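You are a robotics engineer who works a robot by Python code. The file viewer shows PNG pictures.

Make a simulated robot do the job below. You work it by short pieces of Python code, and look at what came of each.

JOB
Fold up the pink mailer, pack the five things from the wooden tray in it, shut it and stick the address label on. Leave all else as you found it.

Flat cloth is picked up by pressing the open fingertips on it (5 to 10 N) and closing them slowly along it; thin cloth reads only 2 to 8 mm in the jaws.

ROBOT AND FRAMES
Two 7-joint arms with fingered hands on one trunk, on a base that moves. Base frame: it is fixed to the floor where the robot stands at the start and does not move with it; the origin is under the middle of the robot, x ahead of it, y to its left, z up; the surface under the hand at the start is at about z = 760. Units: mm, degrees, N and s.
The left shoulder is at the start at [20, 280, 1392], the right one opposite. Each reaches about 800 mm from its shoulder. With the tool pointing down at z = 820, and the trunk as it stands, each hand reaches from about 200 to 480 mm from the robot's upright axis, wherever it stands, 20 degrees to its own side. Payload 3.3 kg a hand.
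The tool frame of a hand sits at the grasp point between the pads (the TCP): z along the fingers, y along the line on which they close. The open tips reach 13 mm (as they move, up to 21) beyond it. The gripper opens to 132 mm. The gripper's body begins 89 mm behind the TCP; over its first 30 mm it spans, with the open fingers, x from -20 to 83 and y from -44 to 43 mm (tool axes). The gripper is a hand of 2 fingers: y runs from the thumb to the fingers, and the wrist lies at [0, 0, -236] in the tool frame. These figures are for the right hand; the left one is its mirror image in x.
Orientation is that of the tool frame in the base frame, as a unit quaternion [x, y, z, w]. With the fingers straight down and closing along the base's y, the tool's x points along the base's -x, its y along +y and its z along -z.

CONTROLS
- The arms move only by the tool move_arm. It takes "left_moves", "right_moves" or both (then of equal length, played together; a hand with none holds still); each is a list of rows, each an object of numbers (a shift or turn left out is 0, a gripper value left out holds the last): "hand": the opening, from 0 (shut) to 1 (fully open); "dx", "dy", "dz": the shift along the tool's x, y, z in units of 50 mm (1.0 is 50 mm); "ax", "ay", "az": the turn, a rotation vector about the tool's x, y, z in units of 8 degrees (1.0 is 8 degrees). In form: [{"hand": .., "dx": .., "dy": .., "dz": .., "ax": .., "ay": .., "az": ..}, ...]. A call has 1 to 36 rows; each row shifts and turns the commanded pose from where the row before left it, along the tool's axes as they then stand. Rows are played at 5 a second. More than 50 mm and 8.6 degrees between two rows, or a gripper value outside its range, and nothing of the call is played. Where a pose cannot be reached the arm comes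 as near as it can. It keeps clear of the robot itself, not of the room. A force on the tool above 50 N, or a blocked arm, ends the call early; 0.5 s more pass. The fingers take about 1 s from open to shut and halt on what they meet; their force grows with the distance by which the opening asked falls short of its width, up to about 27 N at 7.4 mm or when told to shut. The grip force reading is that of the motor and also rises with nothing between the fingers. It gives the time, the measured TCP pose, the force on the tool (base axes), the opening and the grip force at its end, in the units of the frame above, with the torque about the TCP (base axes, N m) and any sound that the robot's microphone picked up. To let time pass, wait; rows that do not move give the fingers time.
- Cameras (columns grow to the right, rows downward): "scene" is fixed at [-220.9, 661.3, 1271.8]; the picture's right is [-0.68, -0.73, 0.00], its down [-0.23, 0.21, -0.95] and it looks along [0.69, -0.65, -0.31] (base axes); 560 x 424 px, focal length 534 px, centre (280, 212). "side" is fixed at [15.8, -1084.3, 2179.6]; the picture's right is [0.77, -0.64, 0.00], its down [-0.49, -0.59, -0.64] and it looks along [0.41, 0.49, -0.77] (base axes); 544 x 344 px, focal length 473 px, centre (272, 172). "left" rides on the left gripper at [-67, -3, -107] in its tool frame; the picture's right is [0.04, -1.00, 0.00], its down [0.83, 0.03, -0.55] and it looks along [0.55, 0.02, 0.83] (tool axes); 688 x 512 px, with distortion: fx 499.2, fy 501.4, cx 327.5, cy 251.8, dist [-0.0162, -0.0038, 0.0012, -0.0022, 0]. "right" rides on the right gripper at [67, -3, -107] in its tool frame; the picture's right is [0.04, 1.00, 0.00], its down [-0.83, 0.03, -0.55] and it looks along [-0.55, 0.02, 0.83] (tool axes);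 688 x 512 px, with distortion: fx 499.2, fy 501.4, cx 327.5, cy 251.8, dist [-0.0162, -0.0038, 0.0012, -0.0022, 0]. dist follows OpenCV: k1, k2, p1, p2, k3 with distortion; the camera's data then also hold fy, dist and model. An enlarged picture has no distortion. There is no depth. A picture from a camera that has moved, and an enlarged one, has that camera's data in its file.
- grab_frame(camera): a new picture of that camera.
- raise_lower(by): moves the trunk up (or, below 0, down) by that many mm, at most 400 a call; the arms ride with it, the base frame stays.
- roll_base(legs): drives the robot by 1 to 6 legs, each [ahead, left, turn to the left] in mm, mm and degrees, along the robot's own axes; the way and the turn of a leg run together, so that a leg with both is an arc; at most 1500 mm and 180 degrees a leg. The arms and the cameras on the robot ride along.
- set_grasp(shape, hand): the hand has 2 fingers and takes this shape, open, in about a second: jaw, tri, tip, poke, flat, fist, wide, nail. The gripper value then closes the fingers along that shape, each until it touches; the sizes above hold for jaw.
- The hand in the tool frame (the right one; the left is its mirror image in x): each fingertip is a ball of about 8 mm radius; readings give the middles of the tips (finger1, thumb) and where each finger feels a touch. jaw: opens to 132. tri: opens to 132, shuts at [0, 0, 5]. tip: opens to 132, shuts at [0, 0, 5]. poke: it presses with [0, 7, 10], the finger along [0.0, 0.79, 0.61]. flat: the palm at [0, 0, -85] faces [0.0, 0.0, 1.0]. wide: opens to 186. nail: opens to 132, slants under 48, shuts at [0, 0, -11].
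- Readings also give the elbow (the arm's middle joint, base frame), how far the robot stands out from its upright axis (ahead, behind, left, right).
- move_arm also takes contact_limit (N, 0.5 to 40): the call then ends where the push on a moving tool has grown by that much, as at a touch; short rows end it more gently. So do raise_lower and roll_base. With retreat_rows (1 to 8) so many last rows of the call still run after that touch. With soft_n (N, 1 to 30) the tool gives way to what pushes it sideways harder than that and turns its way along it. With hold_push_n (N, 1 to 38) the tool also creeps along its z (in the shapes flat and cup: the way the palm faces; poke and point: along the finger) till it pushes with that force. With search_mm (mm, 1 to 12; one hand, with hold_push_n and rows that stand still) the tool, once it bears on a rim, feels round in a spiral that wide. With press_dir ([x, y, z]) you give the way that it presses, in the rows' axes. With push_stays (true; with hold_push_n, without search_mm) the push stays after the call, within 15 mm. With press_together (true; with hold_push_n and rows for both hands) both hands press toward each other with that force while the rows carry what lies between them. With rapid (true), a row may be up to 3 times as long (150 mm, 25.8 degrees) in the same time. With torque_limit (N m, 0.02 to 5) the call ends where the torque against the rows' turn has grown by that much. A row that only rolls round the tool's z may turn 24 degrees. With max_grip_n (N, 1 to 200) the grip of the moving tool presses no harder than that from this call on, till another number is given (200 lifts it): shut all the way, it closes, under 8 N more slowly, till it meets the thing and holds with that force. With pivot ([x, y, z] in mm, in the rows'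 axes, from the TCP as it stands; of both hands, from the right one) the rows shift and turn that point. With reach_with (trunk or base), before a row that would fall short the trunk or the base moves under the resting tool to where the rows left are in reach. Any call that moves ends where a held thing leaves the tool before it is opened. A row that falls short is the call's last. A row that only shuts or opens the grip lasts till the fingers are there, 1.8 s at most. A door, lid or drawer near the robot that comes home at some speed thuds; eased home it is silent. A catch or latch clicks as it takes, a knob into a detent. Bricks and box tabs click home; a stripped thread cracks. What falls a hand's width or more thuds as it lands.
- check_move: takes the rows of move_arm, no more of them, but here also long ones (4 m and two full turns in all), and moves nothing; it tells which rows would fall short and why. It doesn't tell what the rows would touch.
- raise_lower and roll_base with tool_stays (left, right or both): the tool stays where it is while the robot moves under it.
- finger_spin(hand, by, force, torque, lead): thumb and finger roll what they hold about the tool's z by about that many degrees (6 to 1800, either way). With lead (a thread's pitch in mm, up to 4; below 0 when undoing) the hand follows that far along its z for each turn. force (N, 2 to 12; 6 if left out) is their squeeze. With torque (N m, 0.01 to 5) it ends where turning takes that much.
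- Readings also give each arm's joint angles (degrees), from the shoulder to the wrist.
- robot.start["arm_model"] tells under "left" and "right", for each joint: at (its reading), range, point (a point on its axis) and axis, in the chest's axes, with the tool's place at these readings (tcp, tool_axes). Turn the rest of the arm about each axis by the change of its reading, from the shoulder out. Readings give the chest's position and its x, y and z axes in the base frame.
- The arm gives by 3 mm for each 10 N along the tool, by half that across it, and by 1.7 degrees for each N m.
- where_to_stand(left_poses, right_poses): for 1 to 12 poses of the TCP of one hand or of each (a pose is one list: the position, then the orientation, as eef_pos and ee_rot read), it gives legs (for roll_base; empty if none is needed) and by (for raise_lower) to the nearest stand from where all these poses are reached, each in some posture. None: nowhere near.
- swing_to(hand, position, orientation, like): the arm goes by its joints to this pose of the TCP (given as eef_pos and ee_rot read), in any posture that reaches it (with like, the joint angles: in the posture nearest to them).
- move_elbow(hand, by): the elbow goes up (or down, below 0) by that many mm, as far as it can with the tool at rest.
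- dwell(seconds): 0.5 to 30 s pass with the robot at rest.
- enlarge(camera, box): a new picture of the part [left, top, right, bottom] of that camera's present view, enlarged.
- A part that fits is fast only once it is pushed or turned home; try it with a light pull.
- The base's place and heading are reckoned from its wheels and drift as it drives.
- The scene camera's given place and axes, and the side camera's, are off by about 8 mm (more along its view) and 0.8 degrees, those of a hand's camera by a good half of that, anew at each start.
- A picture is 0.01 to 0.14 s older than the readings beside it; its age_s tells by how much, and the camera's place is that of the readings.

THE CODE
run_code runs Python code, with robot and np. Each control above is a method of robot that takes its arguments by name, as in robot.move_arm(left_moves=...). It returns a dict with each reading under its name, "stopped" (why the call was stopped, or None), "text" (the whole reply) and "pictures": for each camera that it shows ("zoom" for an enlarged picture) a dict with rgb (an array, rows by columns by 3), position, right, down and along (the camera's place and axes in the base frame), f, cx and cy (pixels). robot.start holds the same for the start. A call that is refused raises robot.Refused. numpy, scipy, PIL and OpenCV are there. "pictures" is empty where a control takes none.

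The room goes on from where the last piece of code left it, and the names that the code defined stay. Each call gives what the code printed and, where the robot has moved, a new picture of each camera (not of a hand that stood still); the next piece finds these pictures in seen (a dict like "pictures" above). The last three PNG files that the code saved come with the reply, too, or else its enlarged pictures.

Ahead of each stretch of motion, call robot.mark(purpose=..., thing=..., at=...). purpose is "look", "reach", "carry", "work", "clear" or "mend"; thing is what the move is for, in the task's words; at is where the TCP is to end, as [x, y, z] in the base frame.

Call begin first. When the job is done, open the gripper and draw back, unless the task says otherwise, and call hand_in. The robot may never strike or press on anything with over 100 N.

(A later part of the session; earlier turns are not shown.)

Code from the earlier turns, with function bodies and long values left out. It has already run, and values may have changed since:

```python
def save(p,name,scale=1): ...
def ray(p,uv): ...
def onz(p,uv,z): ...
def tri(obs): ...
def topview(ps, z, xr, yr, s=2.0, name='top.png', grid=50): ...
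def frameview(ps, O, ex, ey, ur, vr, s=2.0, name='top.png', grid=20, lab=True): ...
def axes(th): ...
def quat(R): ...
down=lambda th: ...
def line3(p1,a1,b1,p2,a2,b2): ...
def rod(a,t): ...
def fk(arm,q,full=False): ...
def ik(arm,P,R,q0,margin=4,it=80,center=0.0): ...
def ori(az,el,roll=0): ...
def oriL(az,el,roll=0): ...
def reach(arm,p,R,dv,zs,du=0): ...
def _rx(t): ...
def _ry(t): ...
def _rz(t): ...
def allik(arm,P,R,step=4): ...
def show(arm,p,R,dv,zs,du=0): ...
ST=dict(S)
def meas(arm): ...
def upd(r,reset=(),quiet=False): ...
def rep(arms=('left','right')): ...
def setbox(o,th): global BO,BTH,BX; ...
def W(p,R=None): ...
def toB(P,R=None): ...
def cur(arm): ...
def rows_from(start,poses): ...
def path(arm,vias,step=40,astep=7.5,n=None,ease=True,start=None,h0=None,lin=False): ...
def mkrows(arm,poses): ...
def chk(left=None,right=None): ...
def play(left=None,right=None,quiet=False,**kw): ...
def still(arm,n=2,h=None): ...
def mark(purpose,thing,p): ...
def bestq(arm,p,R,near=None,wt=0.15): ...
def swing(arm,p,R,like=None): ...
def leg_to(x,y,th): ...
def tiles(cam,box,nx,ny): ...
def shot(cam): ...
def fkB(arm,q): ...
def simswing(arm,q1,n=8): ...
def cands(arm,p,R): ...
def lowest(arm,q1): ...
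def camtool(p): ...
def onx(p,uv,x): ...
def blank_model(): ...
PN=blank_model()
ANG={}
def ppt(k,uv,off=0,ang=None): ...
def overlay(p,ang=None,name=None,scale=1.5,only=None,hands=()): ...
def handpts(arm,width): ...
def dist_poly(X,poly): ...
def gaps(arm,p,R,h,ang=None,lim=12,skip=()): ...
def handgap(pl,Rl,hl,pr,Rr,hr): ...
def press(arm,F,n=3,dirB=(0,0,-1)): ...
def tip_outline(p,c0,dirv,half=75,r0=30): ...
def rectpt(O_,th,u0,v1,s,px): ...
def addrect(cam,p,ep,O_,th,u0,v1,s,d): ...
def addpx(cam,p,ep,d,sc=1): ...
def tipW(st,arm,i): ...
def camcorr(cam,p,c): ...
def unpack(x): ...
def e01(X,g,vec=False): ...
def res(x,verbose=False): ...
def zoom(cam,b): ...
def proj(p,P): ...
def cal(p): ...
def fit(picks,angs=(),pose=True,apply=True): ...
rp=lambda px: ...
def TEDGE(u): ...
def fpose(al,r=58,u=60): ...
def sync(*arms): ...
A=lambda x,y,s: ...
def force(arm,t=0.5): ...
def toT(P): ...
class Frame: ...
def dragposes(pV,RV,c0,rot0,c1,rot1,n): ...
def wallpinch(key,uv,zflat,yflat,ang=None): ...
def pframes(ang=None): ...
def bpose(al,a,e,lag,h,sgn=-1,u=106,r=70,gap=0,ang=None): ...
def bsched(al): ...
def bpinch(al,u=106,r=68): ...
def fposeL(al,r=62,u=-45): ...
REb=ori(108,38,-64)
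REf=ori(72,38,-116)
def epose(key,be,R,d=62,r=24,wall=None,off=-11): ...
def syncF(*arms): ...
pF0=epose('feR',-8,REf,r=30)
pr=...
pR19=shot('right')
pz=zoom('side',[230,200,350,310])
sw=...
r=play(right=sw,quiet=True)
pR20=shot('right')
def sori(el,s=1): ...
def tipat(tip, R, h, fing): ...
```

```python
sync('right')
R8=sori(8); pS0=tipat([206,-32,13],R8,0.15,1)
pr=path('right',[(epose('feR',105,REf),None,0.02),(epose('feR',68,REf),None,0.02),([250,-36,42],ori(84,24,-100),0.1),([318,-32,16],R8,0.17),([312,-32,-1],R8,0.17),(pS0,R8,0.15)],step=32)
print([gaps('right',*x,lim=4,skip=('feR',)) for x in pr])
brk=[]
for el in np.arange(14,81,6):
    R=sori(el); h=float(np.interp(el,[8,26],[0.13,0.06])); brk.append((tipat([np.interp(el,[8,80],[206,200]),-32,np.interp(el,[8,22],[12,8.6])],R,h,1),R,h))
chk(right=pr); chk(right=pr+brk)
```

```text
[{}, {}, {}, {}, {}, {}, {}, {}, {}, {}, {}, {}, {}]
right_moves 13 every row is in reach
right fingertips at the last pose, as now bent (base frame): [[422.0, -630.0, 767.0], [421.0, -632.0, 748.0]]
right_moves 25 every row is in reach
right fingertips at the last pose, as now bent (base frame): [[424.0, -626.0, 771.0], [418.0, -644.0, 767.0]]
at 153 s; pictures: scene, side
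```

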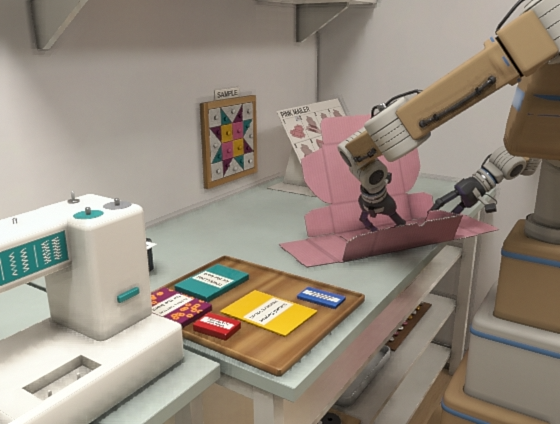

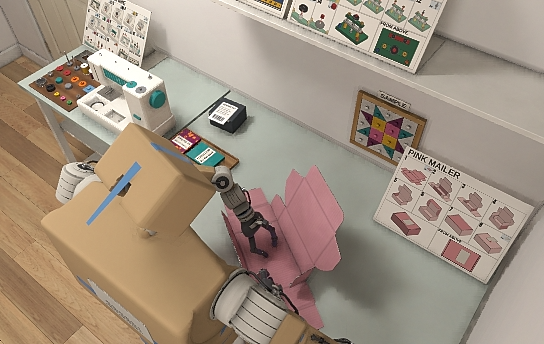

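```python
import inspect
print(len(pr),len(brk))
print(ANG)
print(BO,BTH)
print(ST.keys())
for c in ['scene','side','left','right']:
    shot(c)
```

```text
13 12
{'front': 76, 'pitch': 0, 'z': 0, 'roll': 0, 'back': 66, 'lid': 2, 'tuck': 0, 'sideL': 0, 'beR': 73, 'feR': 74}
[ 519.25620579 -441.96060293  762.6       ] -18.111140060728644
dict_keys(['stopped', 'text', 'time', 'left_eef_pos', 'left_ee_rot', 'left_contact_force', 'left_moment', 'left_width', 'left_grasp_force', 'left_shape', 'left_fingertips', 'left_joint angles', 'left_elbow', 'right_eef_pos', 'right_ee_rot', 'right_contact_force', 'right_moment', 'right_width', 'right_grasp_force', 'right_shape', 'right_fingertips', 'right_joint angles', 'right_elbow', 'trunk travel left (down, up)', 'robot x, y, heading', 'stands out', 'chest position', 'chest axes', 'pictures', 'arm_model', "left joints allow a turn about the tool's z of", 'left_touch', 'stopped in row 5 (left hand)', 'left_mean force', 'left_still pressing with', 'right_mean force', "right joints allow a turn about the tool's z of", 'right_touch', 'stopped in row 5 (right hand)', 'right_still pressing with', 'stopped in row 4 (left hand)', 'stopped in row 2 (left hand)'])
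at 153 s; pictures: none, as the robot has not moved
```

```python
ps={c:shot(c) for c in ['scene','side','left','right']}
print(type(ps['scene']), ps['scene'].keys())
from PIL import Image
overlay(ps['right'],name='o1.png'); overlay(ps['left'],name='o2.png'); overlay(ps['scene'],name='o3.png',scale=2)
rep()
for r in pr: print({k:round(v,2) for k,v in r.items()} if isinstance(r,dict) else r)
```

```text
<class 'dict'> dict_keys(['position', 'right', 'down', 'along', 'f', 'cx', 'cy', 'age_s', 'rgb', 'cam', 't'])
left t 153.0 box [-19.1   9.4  14.7] cmd-meas [-0.2  0.9 -0.3] ang 0.4 F [-1.6 -0.4 19.8] w 33.2 g 0.0 q [ 53   9 -82  59 -46  -5 126]
right t 153.0 box [ 92.8 -33.7  39.8] cmd-meas [0. 0. 0.] ang 0.0 F [ 0.2 -0.2 -0.1] w 3.0 g 0.0 q [  25   40 -103  113   37  -36    7]
(array([110.23143148, -28.70013605,  40.43907857]), array([[-0.01252595, -0.66032981, -0.75087125],
       [-0.9379121 , -0.25256902,  0.23775992],
       [-0.34664678,  0.7072294 , -0.61616765]]), np.float64(0.02))
(array([139.04674638, -30.48543976,  39.78609501]), array([[-0.01252595, -0.66032981, -0.75087125],
       [-0.9379121 , -0.25256902,  0.23775992],
       [-0.34664678,  0.7072294 , -0.61616765]]), np.float64(0.02))
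(array([167.90229922, -36.54189903,  38.31194529]), array([[-0.01524739, -0.64758047, -0.76184451],
       [-0.94166876, -0.24688819,  0.22870542],
       [-0.33619558,  0.72089233, -0.60604189]]), np.float64(0.024660299104552003))
(array([198.01049037, -36.44755929,  39.57220764]), array([[-0.02733607, -0.56941369, -0.82159648],
       [-0.96138996, -0.21016909,  0.17764655],
       [-0.27382856,  0.79473077, -0.54168341]]), np.float64(0.051786207761872774))
(array([228.03610632, -36.23304718,  41.36005385]), array([[-0.03291347, -0.48528866, -0.87373429],
       [-0.97726048, -0.16759538,  0.12989896],
       [-0.20947232,  0.85814142, -0.46873729]]), np.float64(0.0789121164191935))
(array([256.35299231, -35.86237302,  41.77364287]), array([[-0.03178391, -0.39475715, -0.91823558],
       [-0.98884561, -0.12133118,  0.08638931],
       [-0.1455134 ,  0.91073901, -0.3864975 ]]), np.float64(0.10570859377925543))
(array([288.76896938, -34.18798238,  35.8144308 ]), array([[-0.0237921 , -0.294674  , -0.95530161],
       [-0.99594991, -0.07588966,  0.04821352],
       [-0.08670478,  0.95257965, -0.29167496]]), np.float64(0.13135452791426683))
(array([313.90531278, -32.33723699,  23.68280078]), array([[-0.00954641, -0.19185595, -0.98137667],
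       [-0.9995406 , -0.02640149,  0.01488451],
       [-0.02876549,  0.98106792, -0.19151577]]), np.float64(0.15700046204927814))
(array([313.58342173, -32.        ,   0.52759065]), array([[-0.        , -0.1391731 , -0.99026807],
       [-1.        ,  0.        ,  0.        ],
       [ 0.        ,  0.99026807, -0.1391731 ]]), np.float64(0.17))
(array([296.54337344, -32.        ,  -2.74781069]), array([[-0.        , -0.1391731 , -0.99026807],
       [-1.        ,  0.        ,  0.        ],
       [ 0.        ,  0.99026807, -0.1391731 ]]), np.float64(0.16469944008904905))
(array([269.86441073, -32.        ,  -3.86029514]), array([[-0.        , -0.1391731 , -0.99026807],
       [-1.        ,  0.        ,  0.        ],
       [ 0.        ,  0.99026807, -0.1391731 ]]), np.float64(0.15869966862413107))
(array([233.2515434 , -32.        ,  -4.29038633]), array([[-0.        , -0.1391731 , -0.99026807],
       [-1.        ,  0.        ,  0.        ],
       [ 0.        ,  0.99026807, -0.1391731 ]]), np.float64(0.1526998971592131))
(array([213.48429078, -32.        ,  -4.32701335]), array([[-0.        , -0.1391731 , -0.99026807],
       [-1.        ,  0.        ,  0.        ],
       [ 0.        ,  0.99026807, -0.1391731 ]]), np.float64(0.15))
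at 153 s; pictures: o1.png, o2.png, o3.png
```

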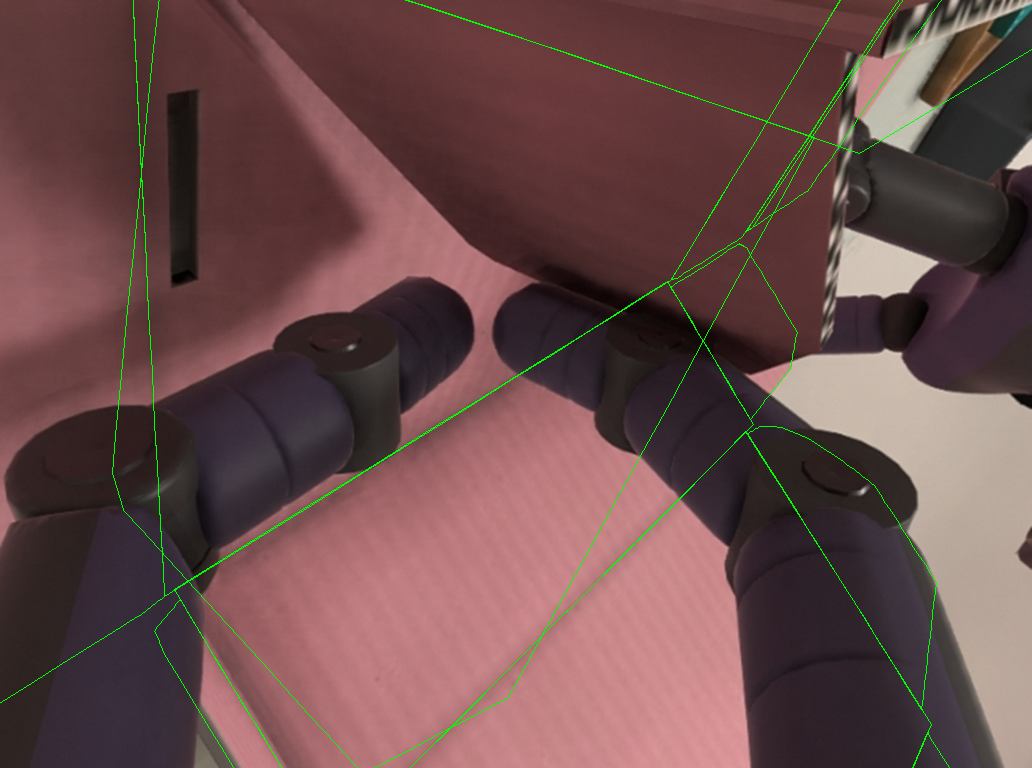

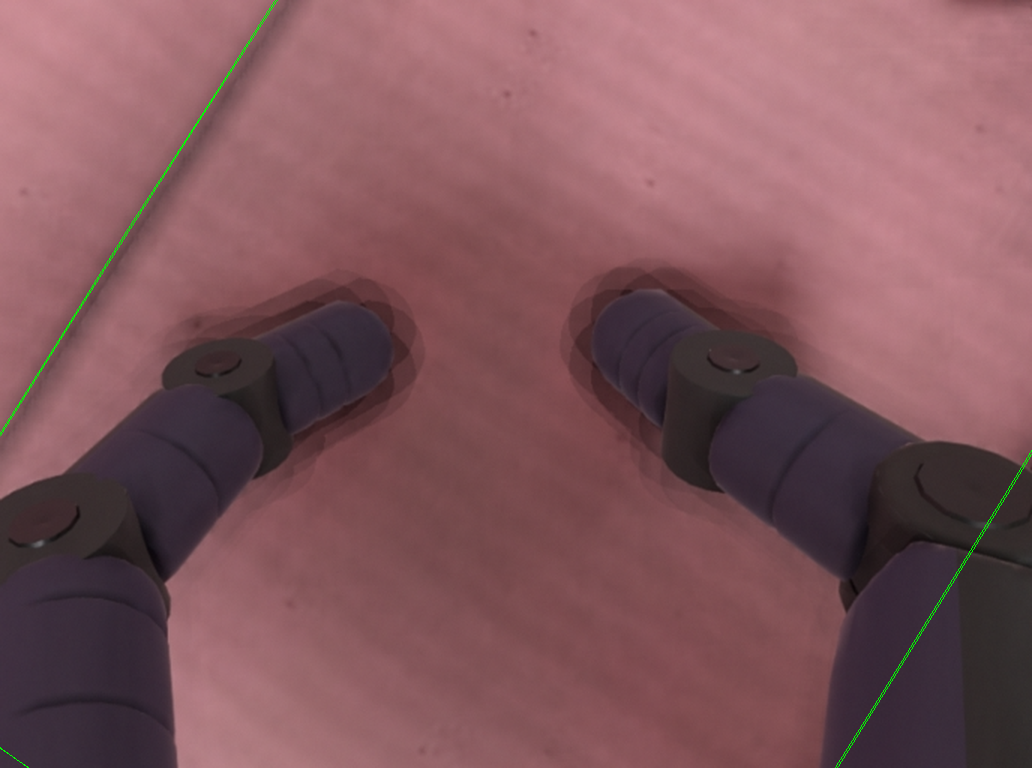

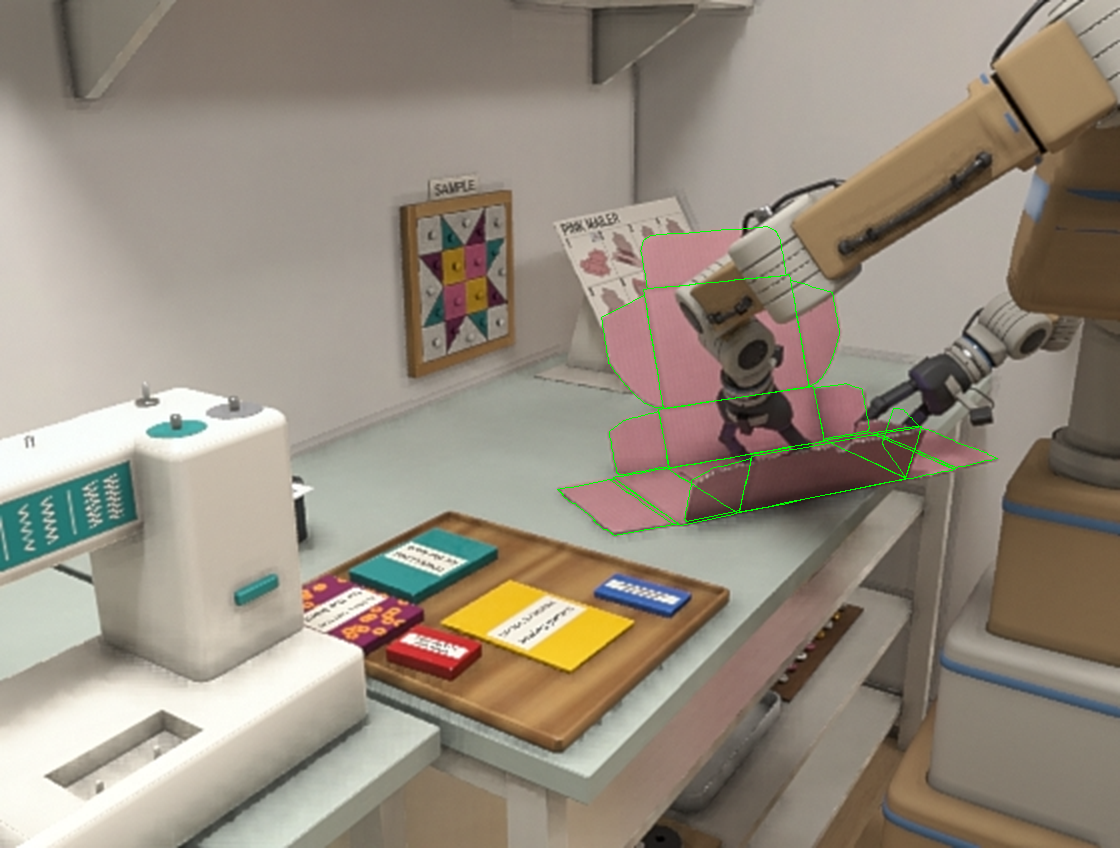

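```python
mark('reach','right side wall of the pink mailer',pr[-1][0])
r=play(right=pr,contact_limit=None) if False else play(right=pr)
rep()
for b in brk: print(np.round(b[0],1), round(float(b[2]),3))
overlay(shot('right'),name='o1.png'); overlay(shot('side'),name='o2.png',scale=2)
```

```text
right joints allow a turn about the tool's z of: [220.0, -250.0]
left t 156.0 box [-18.9   9.2  14.6] cmd-meas [-0.4  1.  -0.2] ang 0.3 F [-2.4 -1.5 18.3] w 33.7 g 0.0 q [ 53   8 -82  59 -46  -4 126]
right t 156.0 box [215.8 -34.5  -4.5] cmd-meas [-2.4  2.5  0.2] ang 0.3 F [-0.1  0.2 -0.6] w 20.4 g 0.1 q [  6  36 -99  52  62  44  60]
[214.1 -32.   -3.1] 0.107
[214.4 -32.   -2.2] 0.083
[214.4 -32.   -0.2] 0.06
[214.7 -32.    0.9] 0.06
[215. -32.   2.] 0.06
[215.1 -32.    3.3] 0.06
[215.1 -32.    4.5] 0.06
[215.  -32.    5.9] 0.06
[214.7 -32.    7.3] 0.06
[214.2 -32.    8.6] 0.06
[213.7 -32.   10. ] 0.06
[212.9 -32.   11.4] 0.06
at 156 s; pictures: scene, right, side, o1.png, o2.png
```

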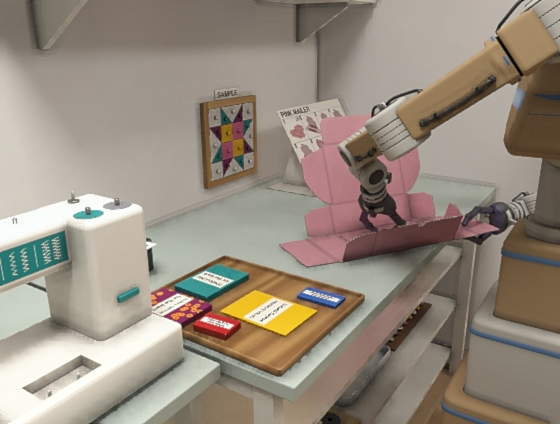

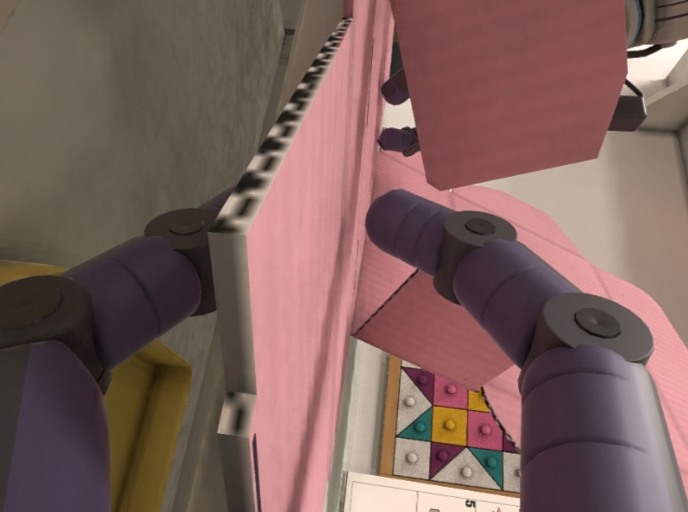

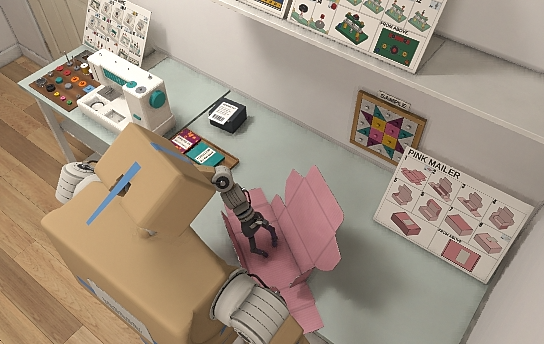

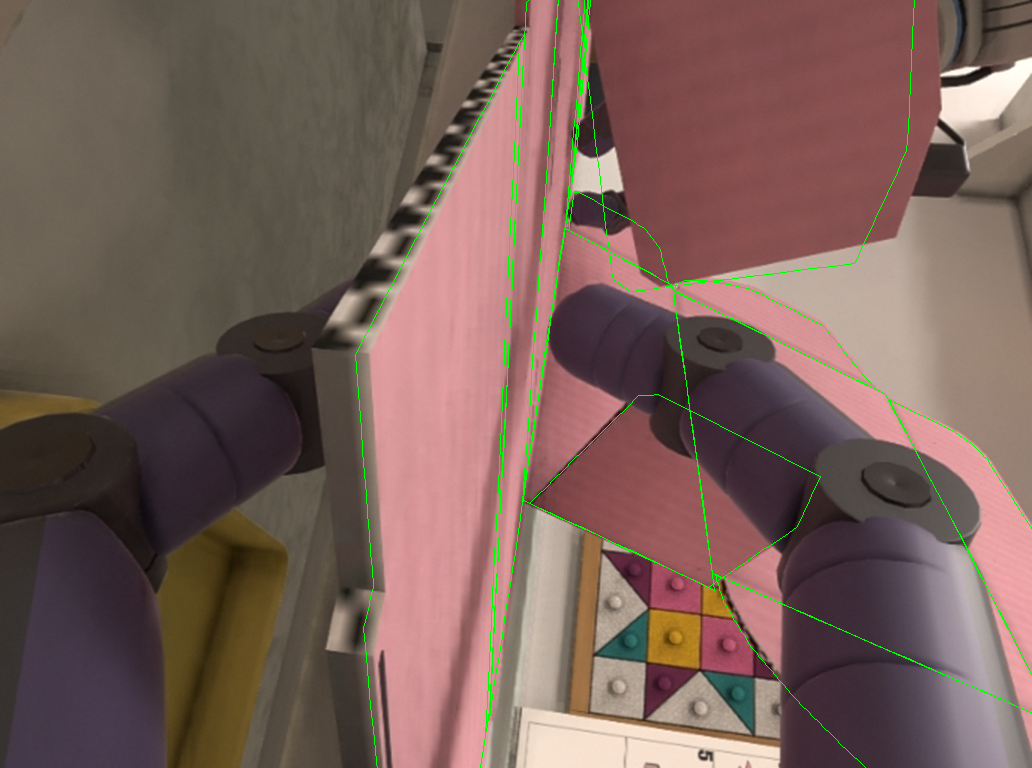

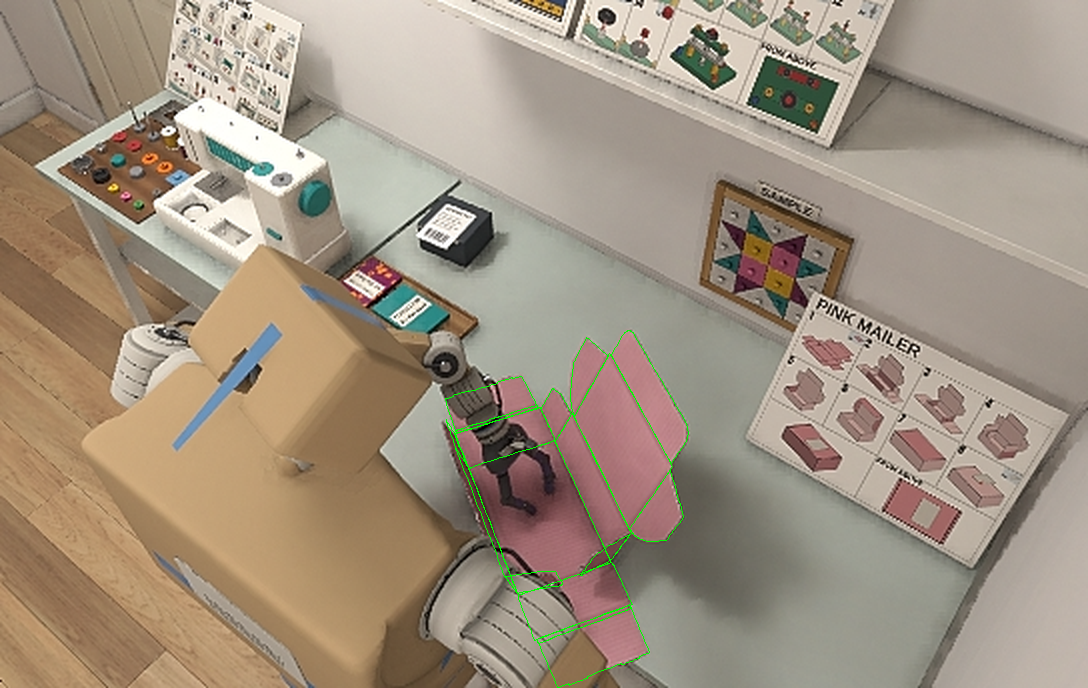

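```python
sync('right')
mark('work','fold the right inner wall of the pink mailer',brk[-1][0])
r=play(right=brk[:7])
rep()
print(ST.get('right_touch'), ST['right_moment'])
overlay(shot('right'),name='o1.png'); 
z=zoom('scene',[400,160,560,280]); 
```

```text
right joints allow a turn about the tool's z of: [130.0, -220.0]
left t 157.9 box [-18.8   9.4  14.5] cmd-meas [-0.5  0.9 -0.1] ang 0.3 F [-1.  -1.1 18.4] w 34.4 g 0.1 q [ 53   8 -82  59 -46  -5 126]
right t 157.9 box [216.3 -32.6   5.2] cmd-meas [-1.2  0.6 -0.7] ang 0.4 F [0.  0.9 2.5] w 9.3 g 5.1 q [  44   59 -122  115   18  -21   42]
[[-0.7, 10.2, 13.0], [0.0, -25.6, -69.7]] [0.17, -0.05, -0.02]
at 158 s; pictures: scene, right, side, o1.png
```

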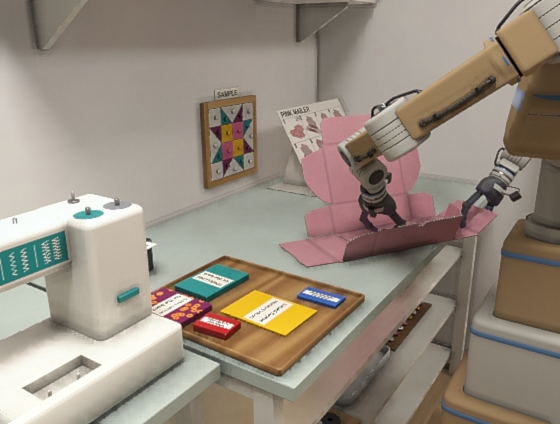

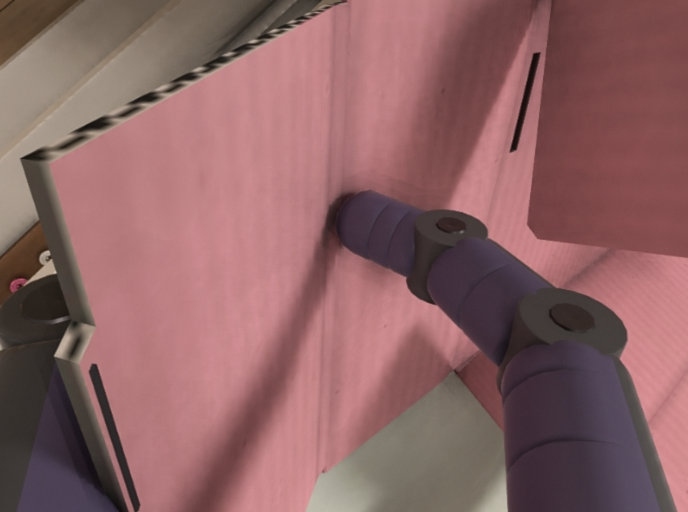

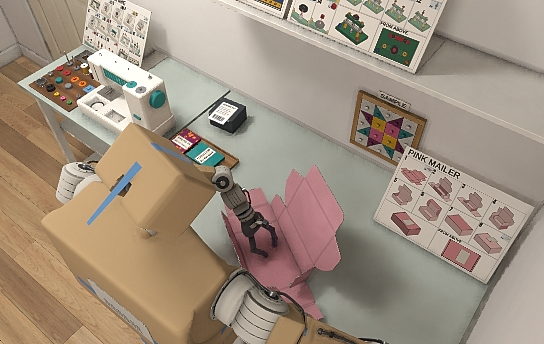

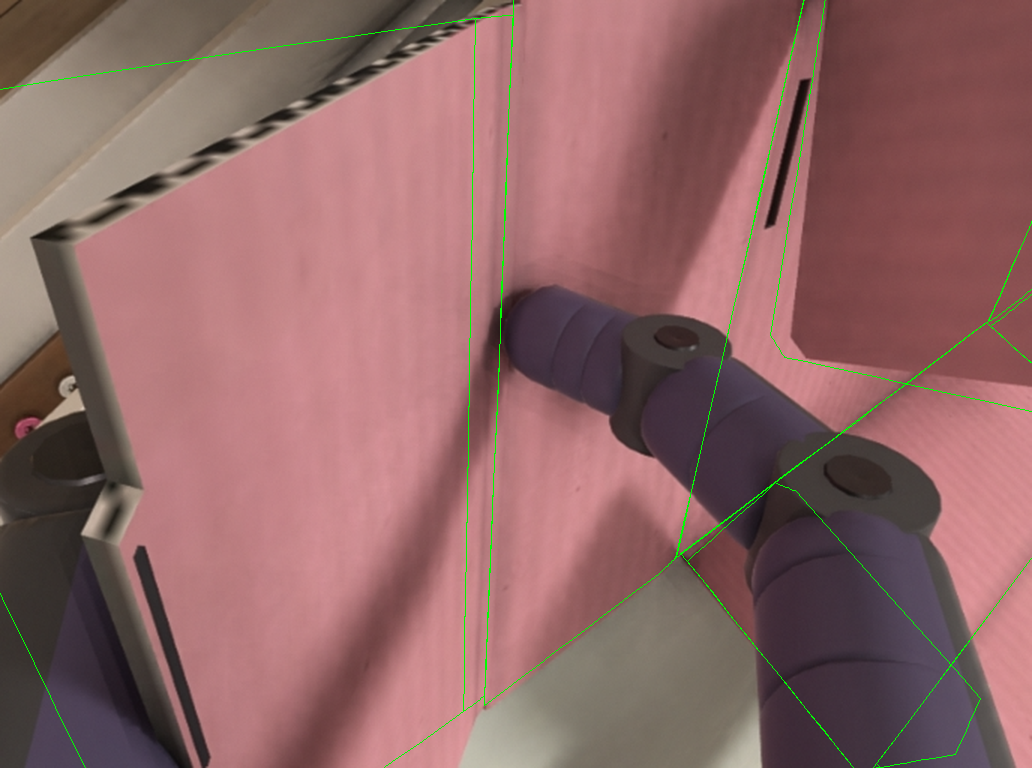

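```python
r=play(right=brk[7:])
rep()
print(ST.get('right_touch'), ST['right_moment'])
pR=shot('right')
for a in (1,):
    an=dict(ANG); an.update(stripR=30,inR=30)
    overlay(pR,an,name='o1.png')
z=zoom('scene',[400,140,560,260]); 
print({k:PN[k] for k in ['sideR','stripR','inR']})
```

```text
right joints allow a turn about the tool's z of: [70.0, -280.0]
left t 159.4 box [-19.2   9.2  15. ] cmd-meas [-0.1  1.  -0.6] ang 0.2 F [-2.1 -0.1 19.4] w 31.0 g 0.0 q [ 53   8 -82  59 -46  -4 126]
right t 159.4 box [212.2 -30.4  11.7] cmd-meas [ 0.7 -1.6 -0.3] ang 0.3 F [ 1.3 -1.8  1.2] w 8.1 g 1.7 q [  67   35 -118  119  -48  -40  104]
[[-0.7, 2.5, 9.5], [-0.2, -26.6, -67.2]] [0.15, -0.03, -0.02]
{'sideR': ('base', (128.5, 0), (1, 0), [(128.5, -81), (136, -83), (207.3, -83), (207.3, 83), (136, 83), (128.5, 81)]), 'stripR': ('sideR', (207.3, 0), (1, 0), [(207.3, -79), (214.2, -79), (214.2, 79), (207.3, 79)]), 'inR': ('stripR', (214.2, 0), (1, 0), [(214.2, -79), (289.1, -76), (289.1, -59), (291.5, -58), (291.5, -29), (289.1, -28), (289.1, 28), (291.5, 29), (291.5, 58), (289.1, 59), (289.1, 76), (214.2, 79)])}
at 160 s; pictures: scene, right, side, o1.png
```

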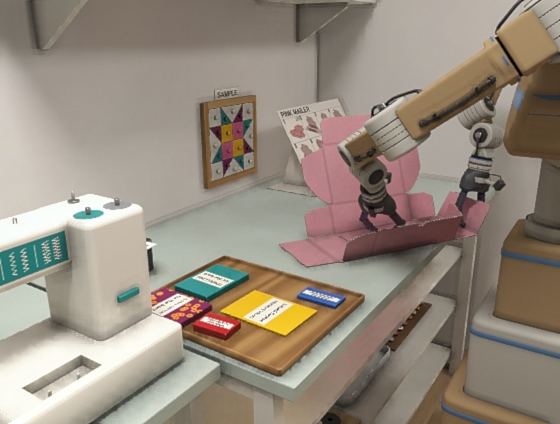

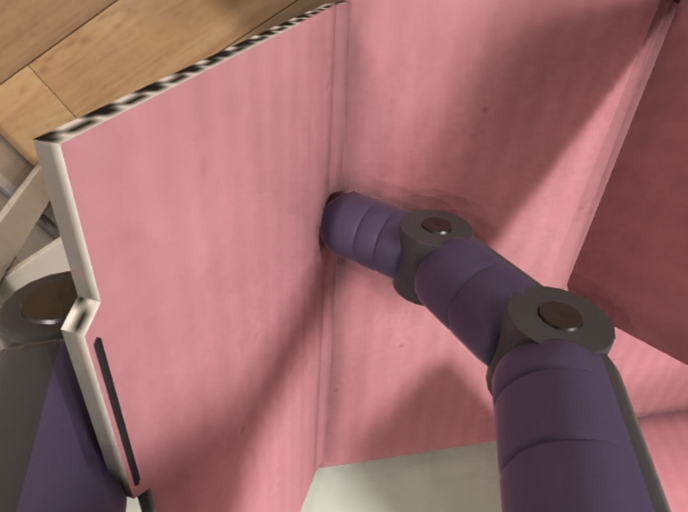

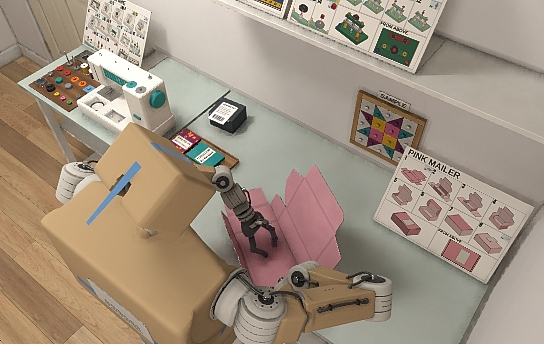

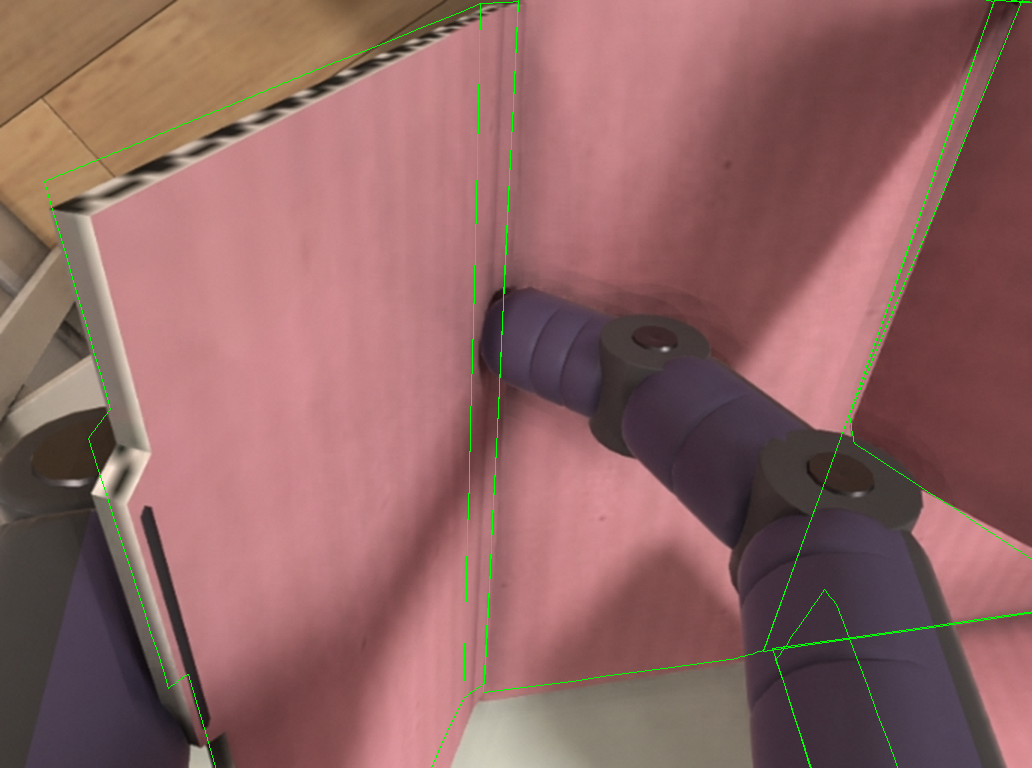

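```python
z1=zoom('right',[260,0,400,100]); z2=zoom('right',[260,410,400,512])
Image.fromarray(z1['rgb']).save('z1.png'); Image.fromarray(z2['rgb']).save('z2.png')
print(ST['right_fingertips'])
```

```text
[[0.0, 6.9, 2.9], [0.6, -9.7, 4.4]]
at 160 s; pictures: z1.png, z2.png
```

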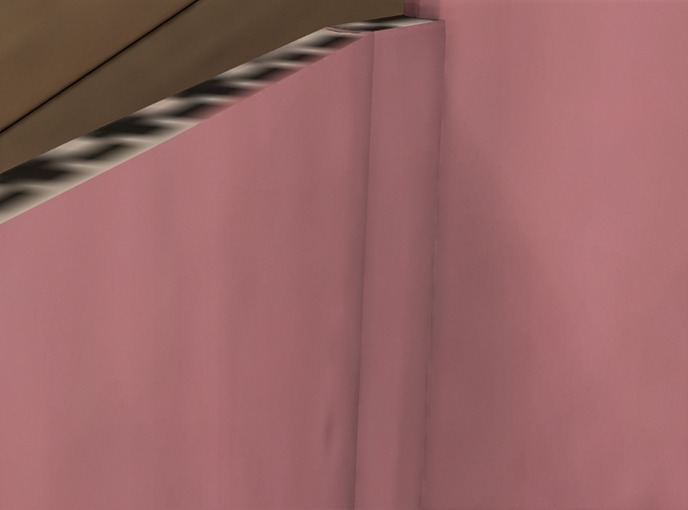

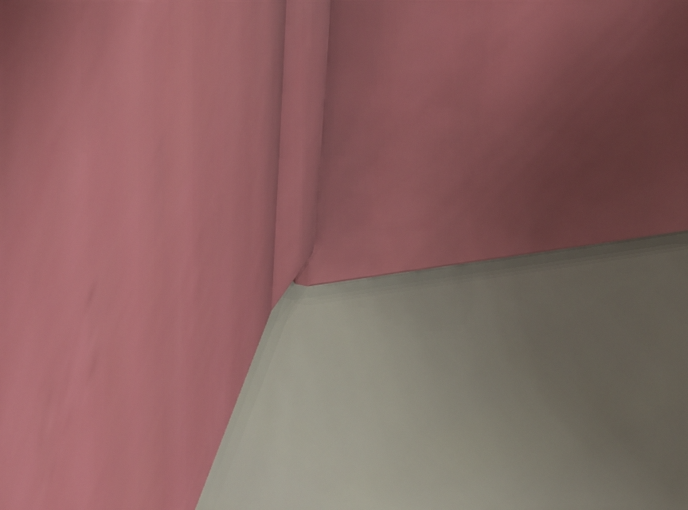

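```python
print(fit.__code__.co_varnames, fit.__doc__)
ANG.update(stripR=30,inR=30,sideR=0)
picks=[(z1,(445,22),'stripR',(207.3,-79)),(z1,(373,33),'stripR',(214.2,-79)),(pR,(62,143),'inR',(289.1,-76)),(pR,(100,301),'inR',(289.1,-59)),(z2,(272,310),'stripR',(214.2,79)),(z2,(297,283),'stripR',(207.3,79))]
fit(picks,angs=('sideR','stripR','inR'),pose=False,apply=False)
```

```text
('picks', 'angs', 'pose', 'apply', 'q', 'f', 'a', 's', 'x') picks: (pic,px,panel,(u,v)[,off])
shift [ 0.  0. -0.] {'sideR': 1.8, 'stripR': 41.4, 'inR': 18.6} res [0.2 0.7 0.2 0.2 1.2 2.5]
at 160 s; pictures: none, as the robot has not moved
```

```python
ANG.update(stripR=38,inR=23,sideR=1)
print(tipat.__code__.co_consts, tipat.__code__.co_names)
R80=sori(80)
print(tipat(np.array([221,-31,5.7]),R80,0.06,-1), tipat(np.array([221,-31,5.7]),R80,0.06,1))
def inpose(th,s,el,h,sg=1,v=-32,off=-9.5,side=0,split=0.55):
    K='R' if sg>0 else 'L'
    an=dict(ANG); an.update({'side'+K:side,'strip'+K:th*split,'in'+K:th*(1-split)})
    tip=ppt('in'+K,(sg*(214.2+s),v),off,an)
    R=sori(el,sg)
    return tip,R,an
S2=[(63,18,80,.07),(65,34,80,.08),(72,48,80,.09),(84,58,79,.1),(97,64,76,.11),(110,66,71,.12),(122,66,65,.11),(133,63,58,.08),(142,58,52,.04),(148,54,47,.03)]
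for th,s,el,h in S2:
    tip,R,an=inpose(th,s,el,h)
    p=tipat(tip,R,h,-1)
    print(th,np.round(tip),p if isinstance(p,tuple) else np.round(p), gaps('right',p[0] if isinstance(p,tuple) else p,R,h,an))
```

```text
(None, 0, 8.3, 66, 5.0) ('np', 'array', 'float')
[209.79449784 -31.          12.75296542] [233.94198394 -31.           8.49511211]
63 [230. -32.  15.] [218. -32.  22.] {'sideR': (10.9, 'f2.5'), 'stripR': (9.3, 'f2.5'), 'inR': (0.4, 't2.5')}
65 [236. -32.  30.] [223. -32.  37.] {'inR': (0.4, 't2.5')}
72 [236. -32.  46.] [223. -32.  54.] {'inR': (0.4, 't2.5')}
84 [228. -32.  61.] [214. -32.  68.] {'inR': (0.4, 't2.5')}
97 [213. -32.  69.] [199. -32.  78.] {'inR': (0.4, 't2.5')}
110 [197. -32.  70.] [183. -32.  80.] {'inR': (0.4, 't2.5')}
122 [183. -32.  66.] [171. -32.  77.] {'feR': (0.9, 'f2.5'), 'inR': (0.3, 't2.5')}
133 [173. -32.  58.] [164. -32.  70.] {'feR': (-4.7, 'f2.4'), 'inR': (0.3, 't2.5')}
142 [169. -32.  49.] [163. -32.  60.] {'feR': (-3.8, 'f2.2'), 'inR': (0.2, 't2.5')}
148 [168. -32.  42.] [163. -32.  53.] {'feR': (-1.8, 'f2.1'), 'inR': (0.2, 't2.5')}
at 160 s; pictures: none, as the robot has not moved
```

```python
s2=[]
for th,s,el,h in S2:
    tip,R,an=inpose(th,s,el,h,v=-31)
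    s2.append((tipat(tip,R,h,-1),R,h))
print(chk(right=s2))
mark('work','fold the right inner wall of the pink mailer',s2[-1][0])
r=play(right=s2)
rep()
print(ST.get('right_touch'), ST['right_moment'])
pR=shot('right')
overlay(pR,an,name='o1.png')
z=zoom('scene',[400,140,560,260]); Image.fromarray(z['rgb']).save('z1.png')
```

```text
right_moves 10 every row is in reach
right fingertips at the last pose, as now bent (base frame): [[442.0, -580.0, 818.0], [438.0, -592.0, 805.0]]
None
right joints allow a turn about the tool's z of: [130.0, -220.0]
left t 162.0 box [-18.8   9.1  14.7] cmd-meas [-0.5  1.1 -0.3] ang 0.3 F [-1.6 -1.4 19.1] w 32.9 g 0.0 q [ 53   8 -82  59 -46  -4 126]
right t 162.0 box [167.5 -31.3  56.1] cmd-meas [-4.   0.3 -2.9] ang 0.4 F [10.8 -3.6  8.9] w 11.6 g 14.9 q [  45   58 -111  123    7  -29   46]
[[0.0, -1.5, 0.8], [-0.7, -4.3, 2.2]] [-0.12, 0.07, -0.03]
at 162 s; pictures: scene, right, side, o1.png, z1.png
```

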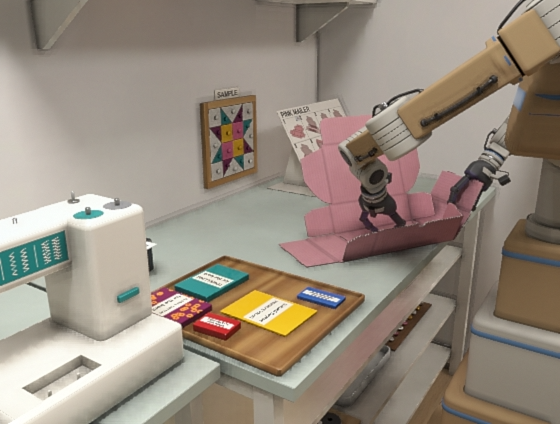

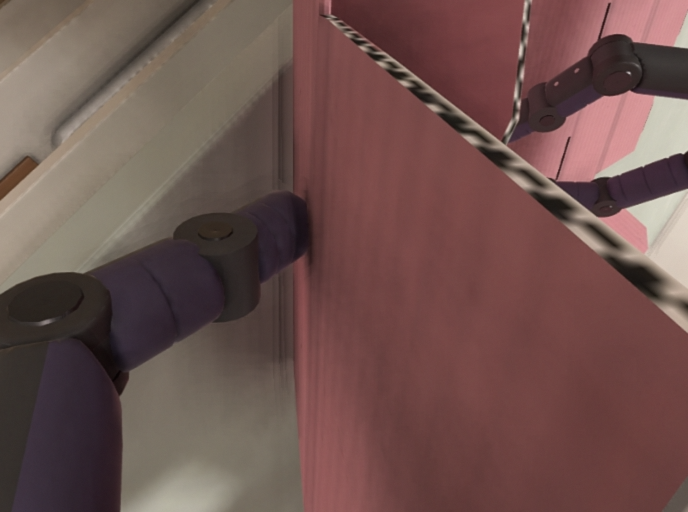

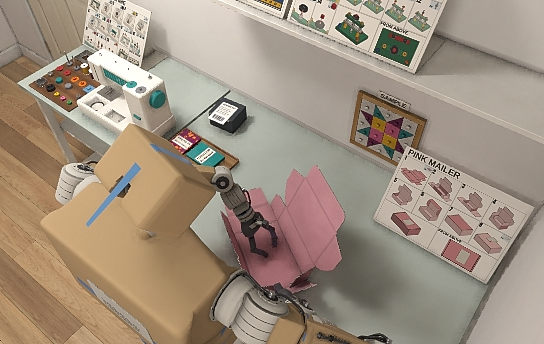

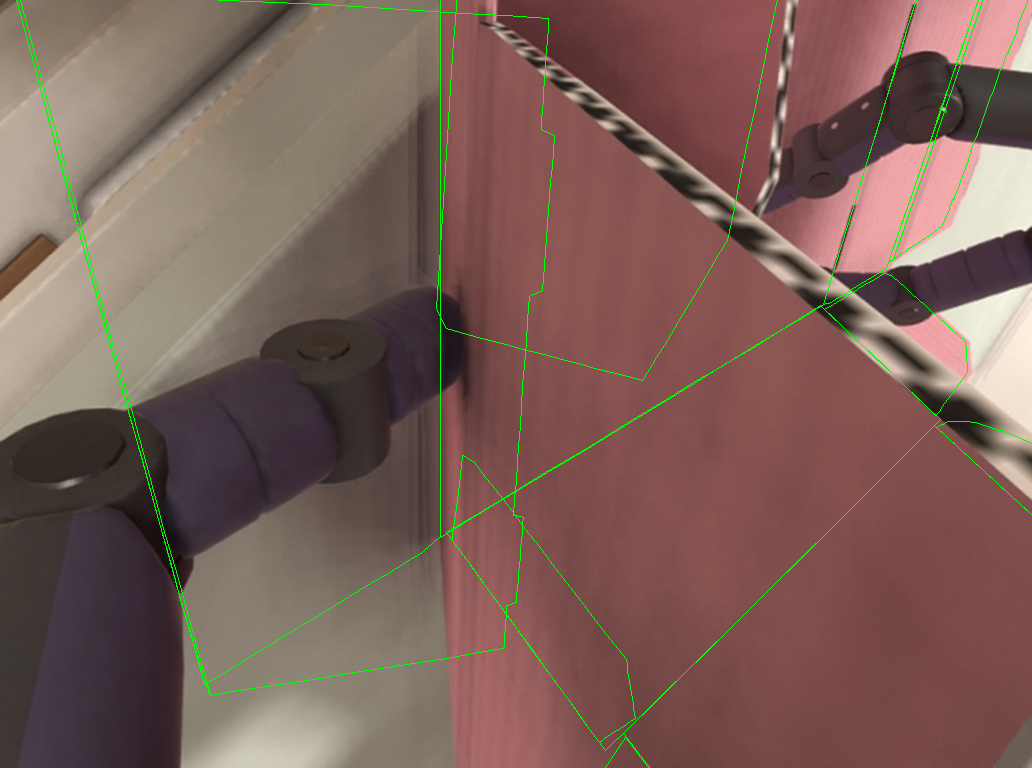

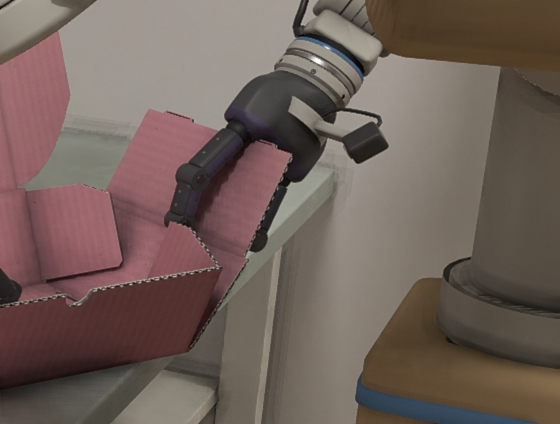

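```python
pS=shot('scene'); zS=zoom('scene',[420,160,500,240])
an=dict(ANG); an.update(sideR=55,stripR=5,inR=0)
overlay(zS,an,name='o1.png',scale=1.6)
overlay(pR,an,name='o2.png')
zD=zoom('side',[240,240,340,330]); overlay(zD,an,name='o3.png',scale=1.6)
print(ST['right_fingertips'],ST['right_touch'])
p,R=meas('right')[:2]; print(p, [np.round(p+R@np.array(t),1) for t in ST['right_fingertips']])
```

```text
[[0.2, 3.7, 0.9], [-0.8, -10.3, 0.7]] [[0.0, -1.5, 0.8], [-0.7, -4.3, 2.2]]
[ 437.5 -591.4  818.7] [array([ 438.3, -588.2,  820.5]), array([ 436.1, -598.4,  811.2])]
at 162 s; pictures: o1.png, o2.png, o3.png
```

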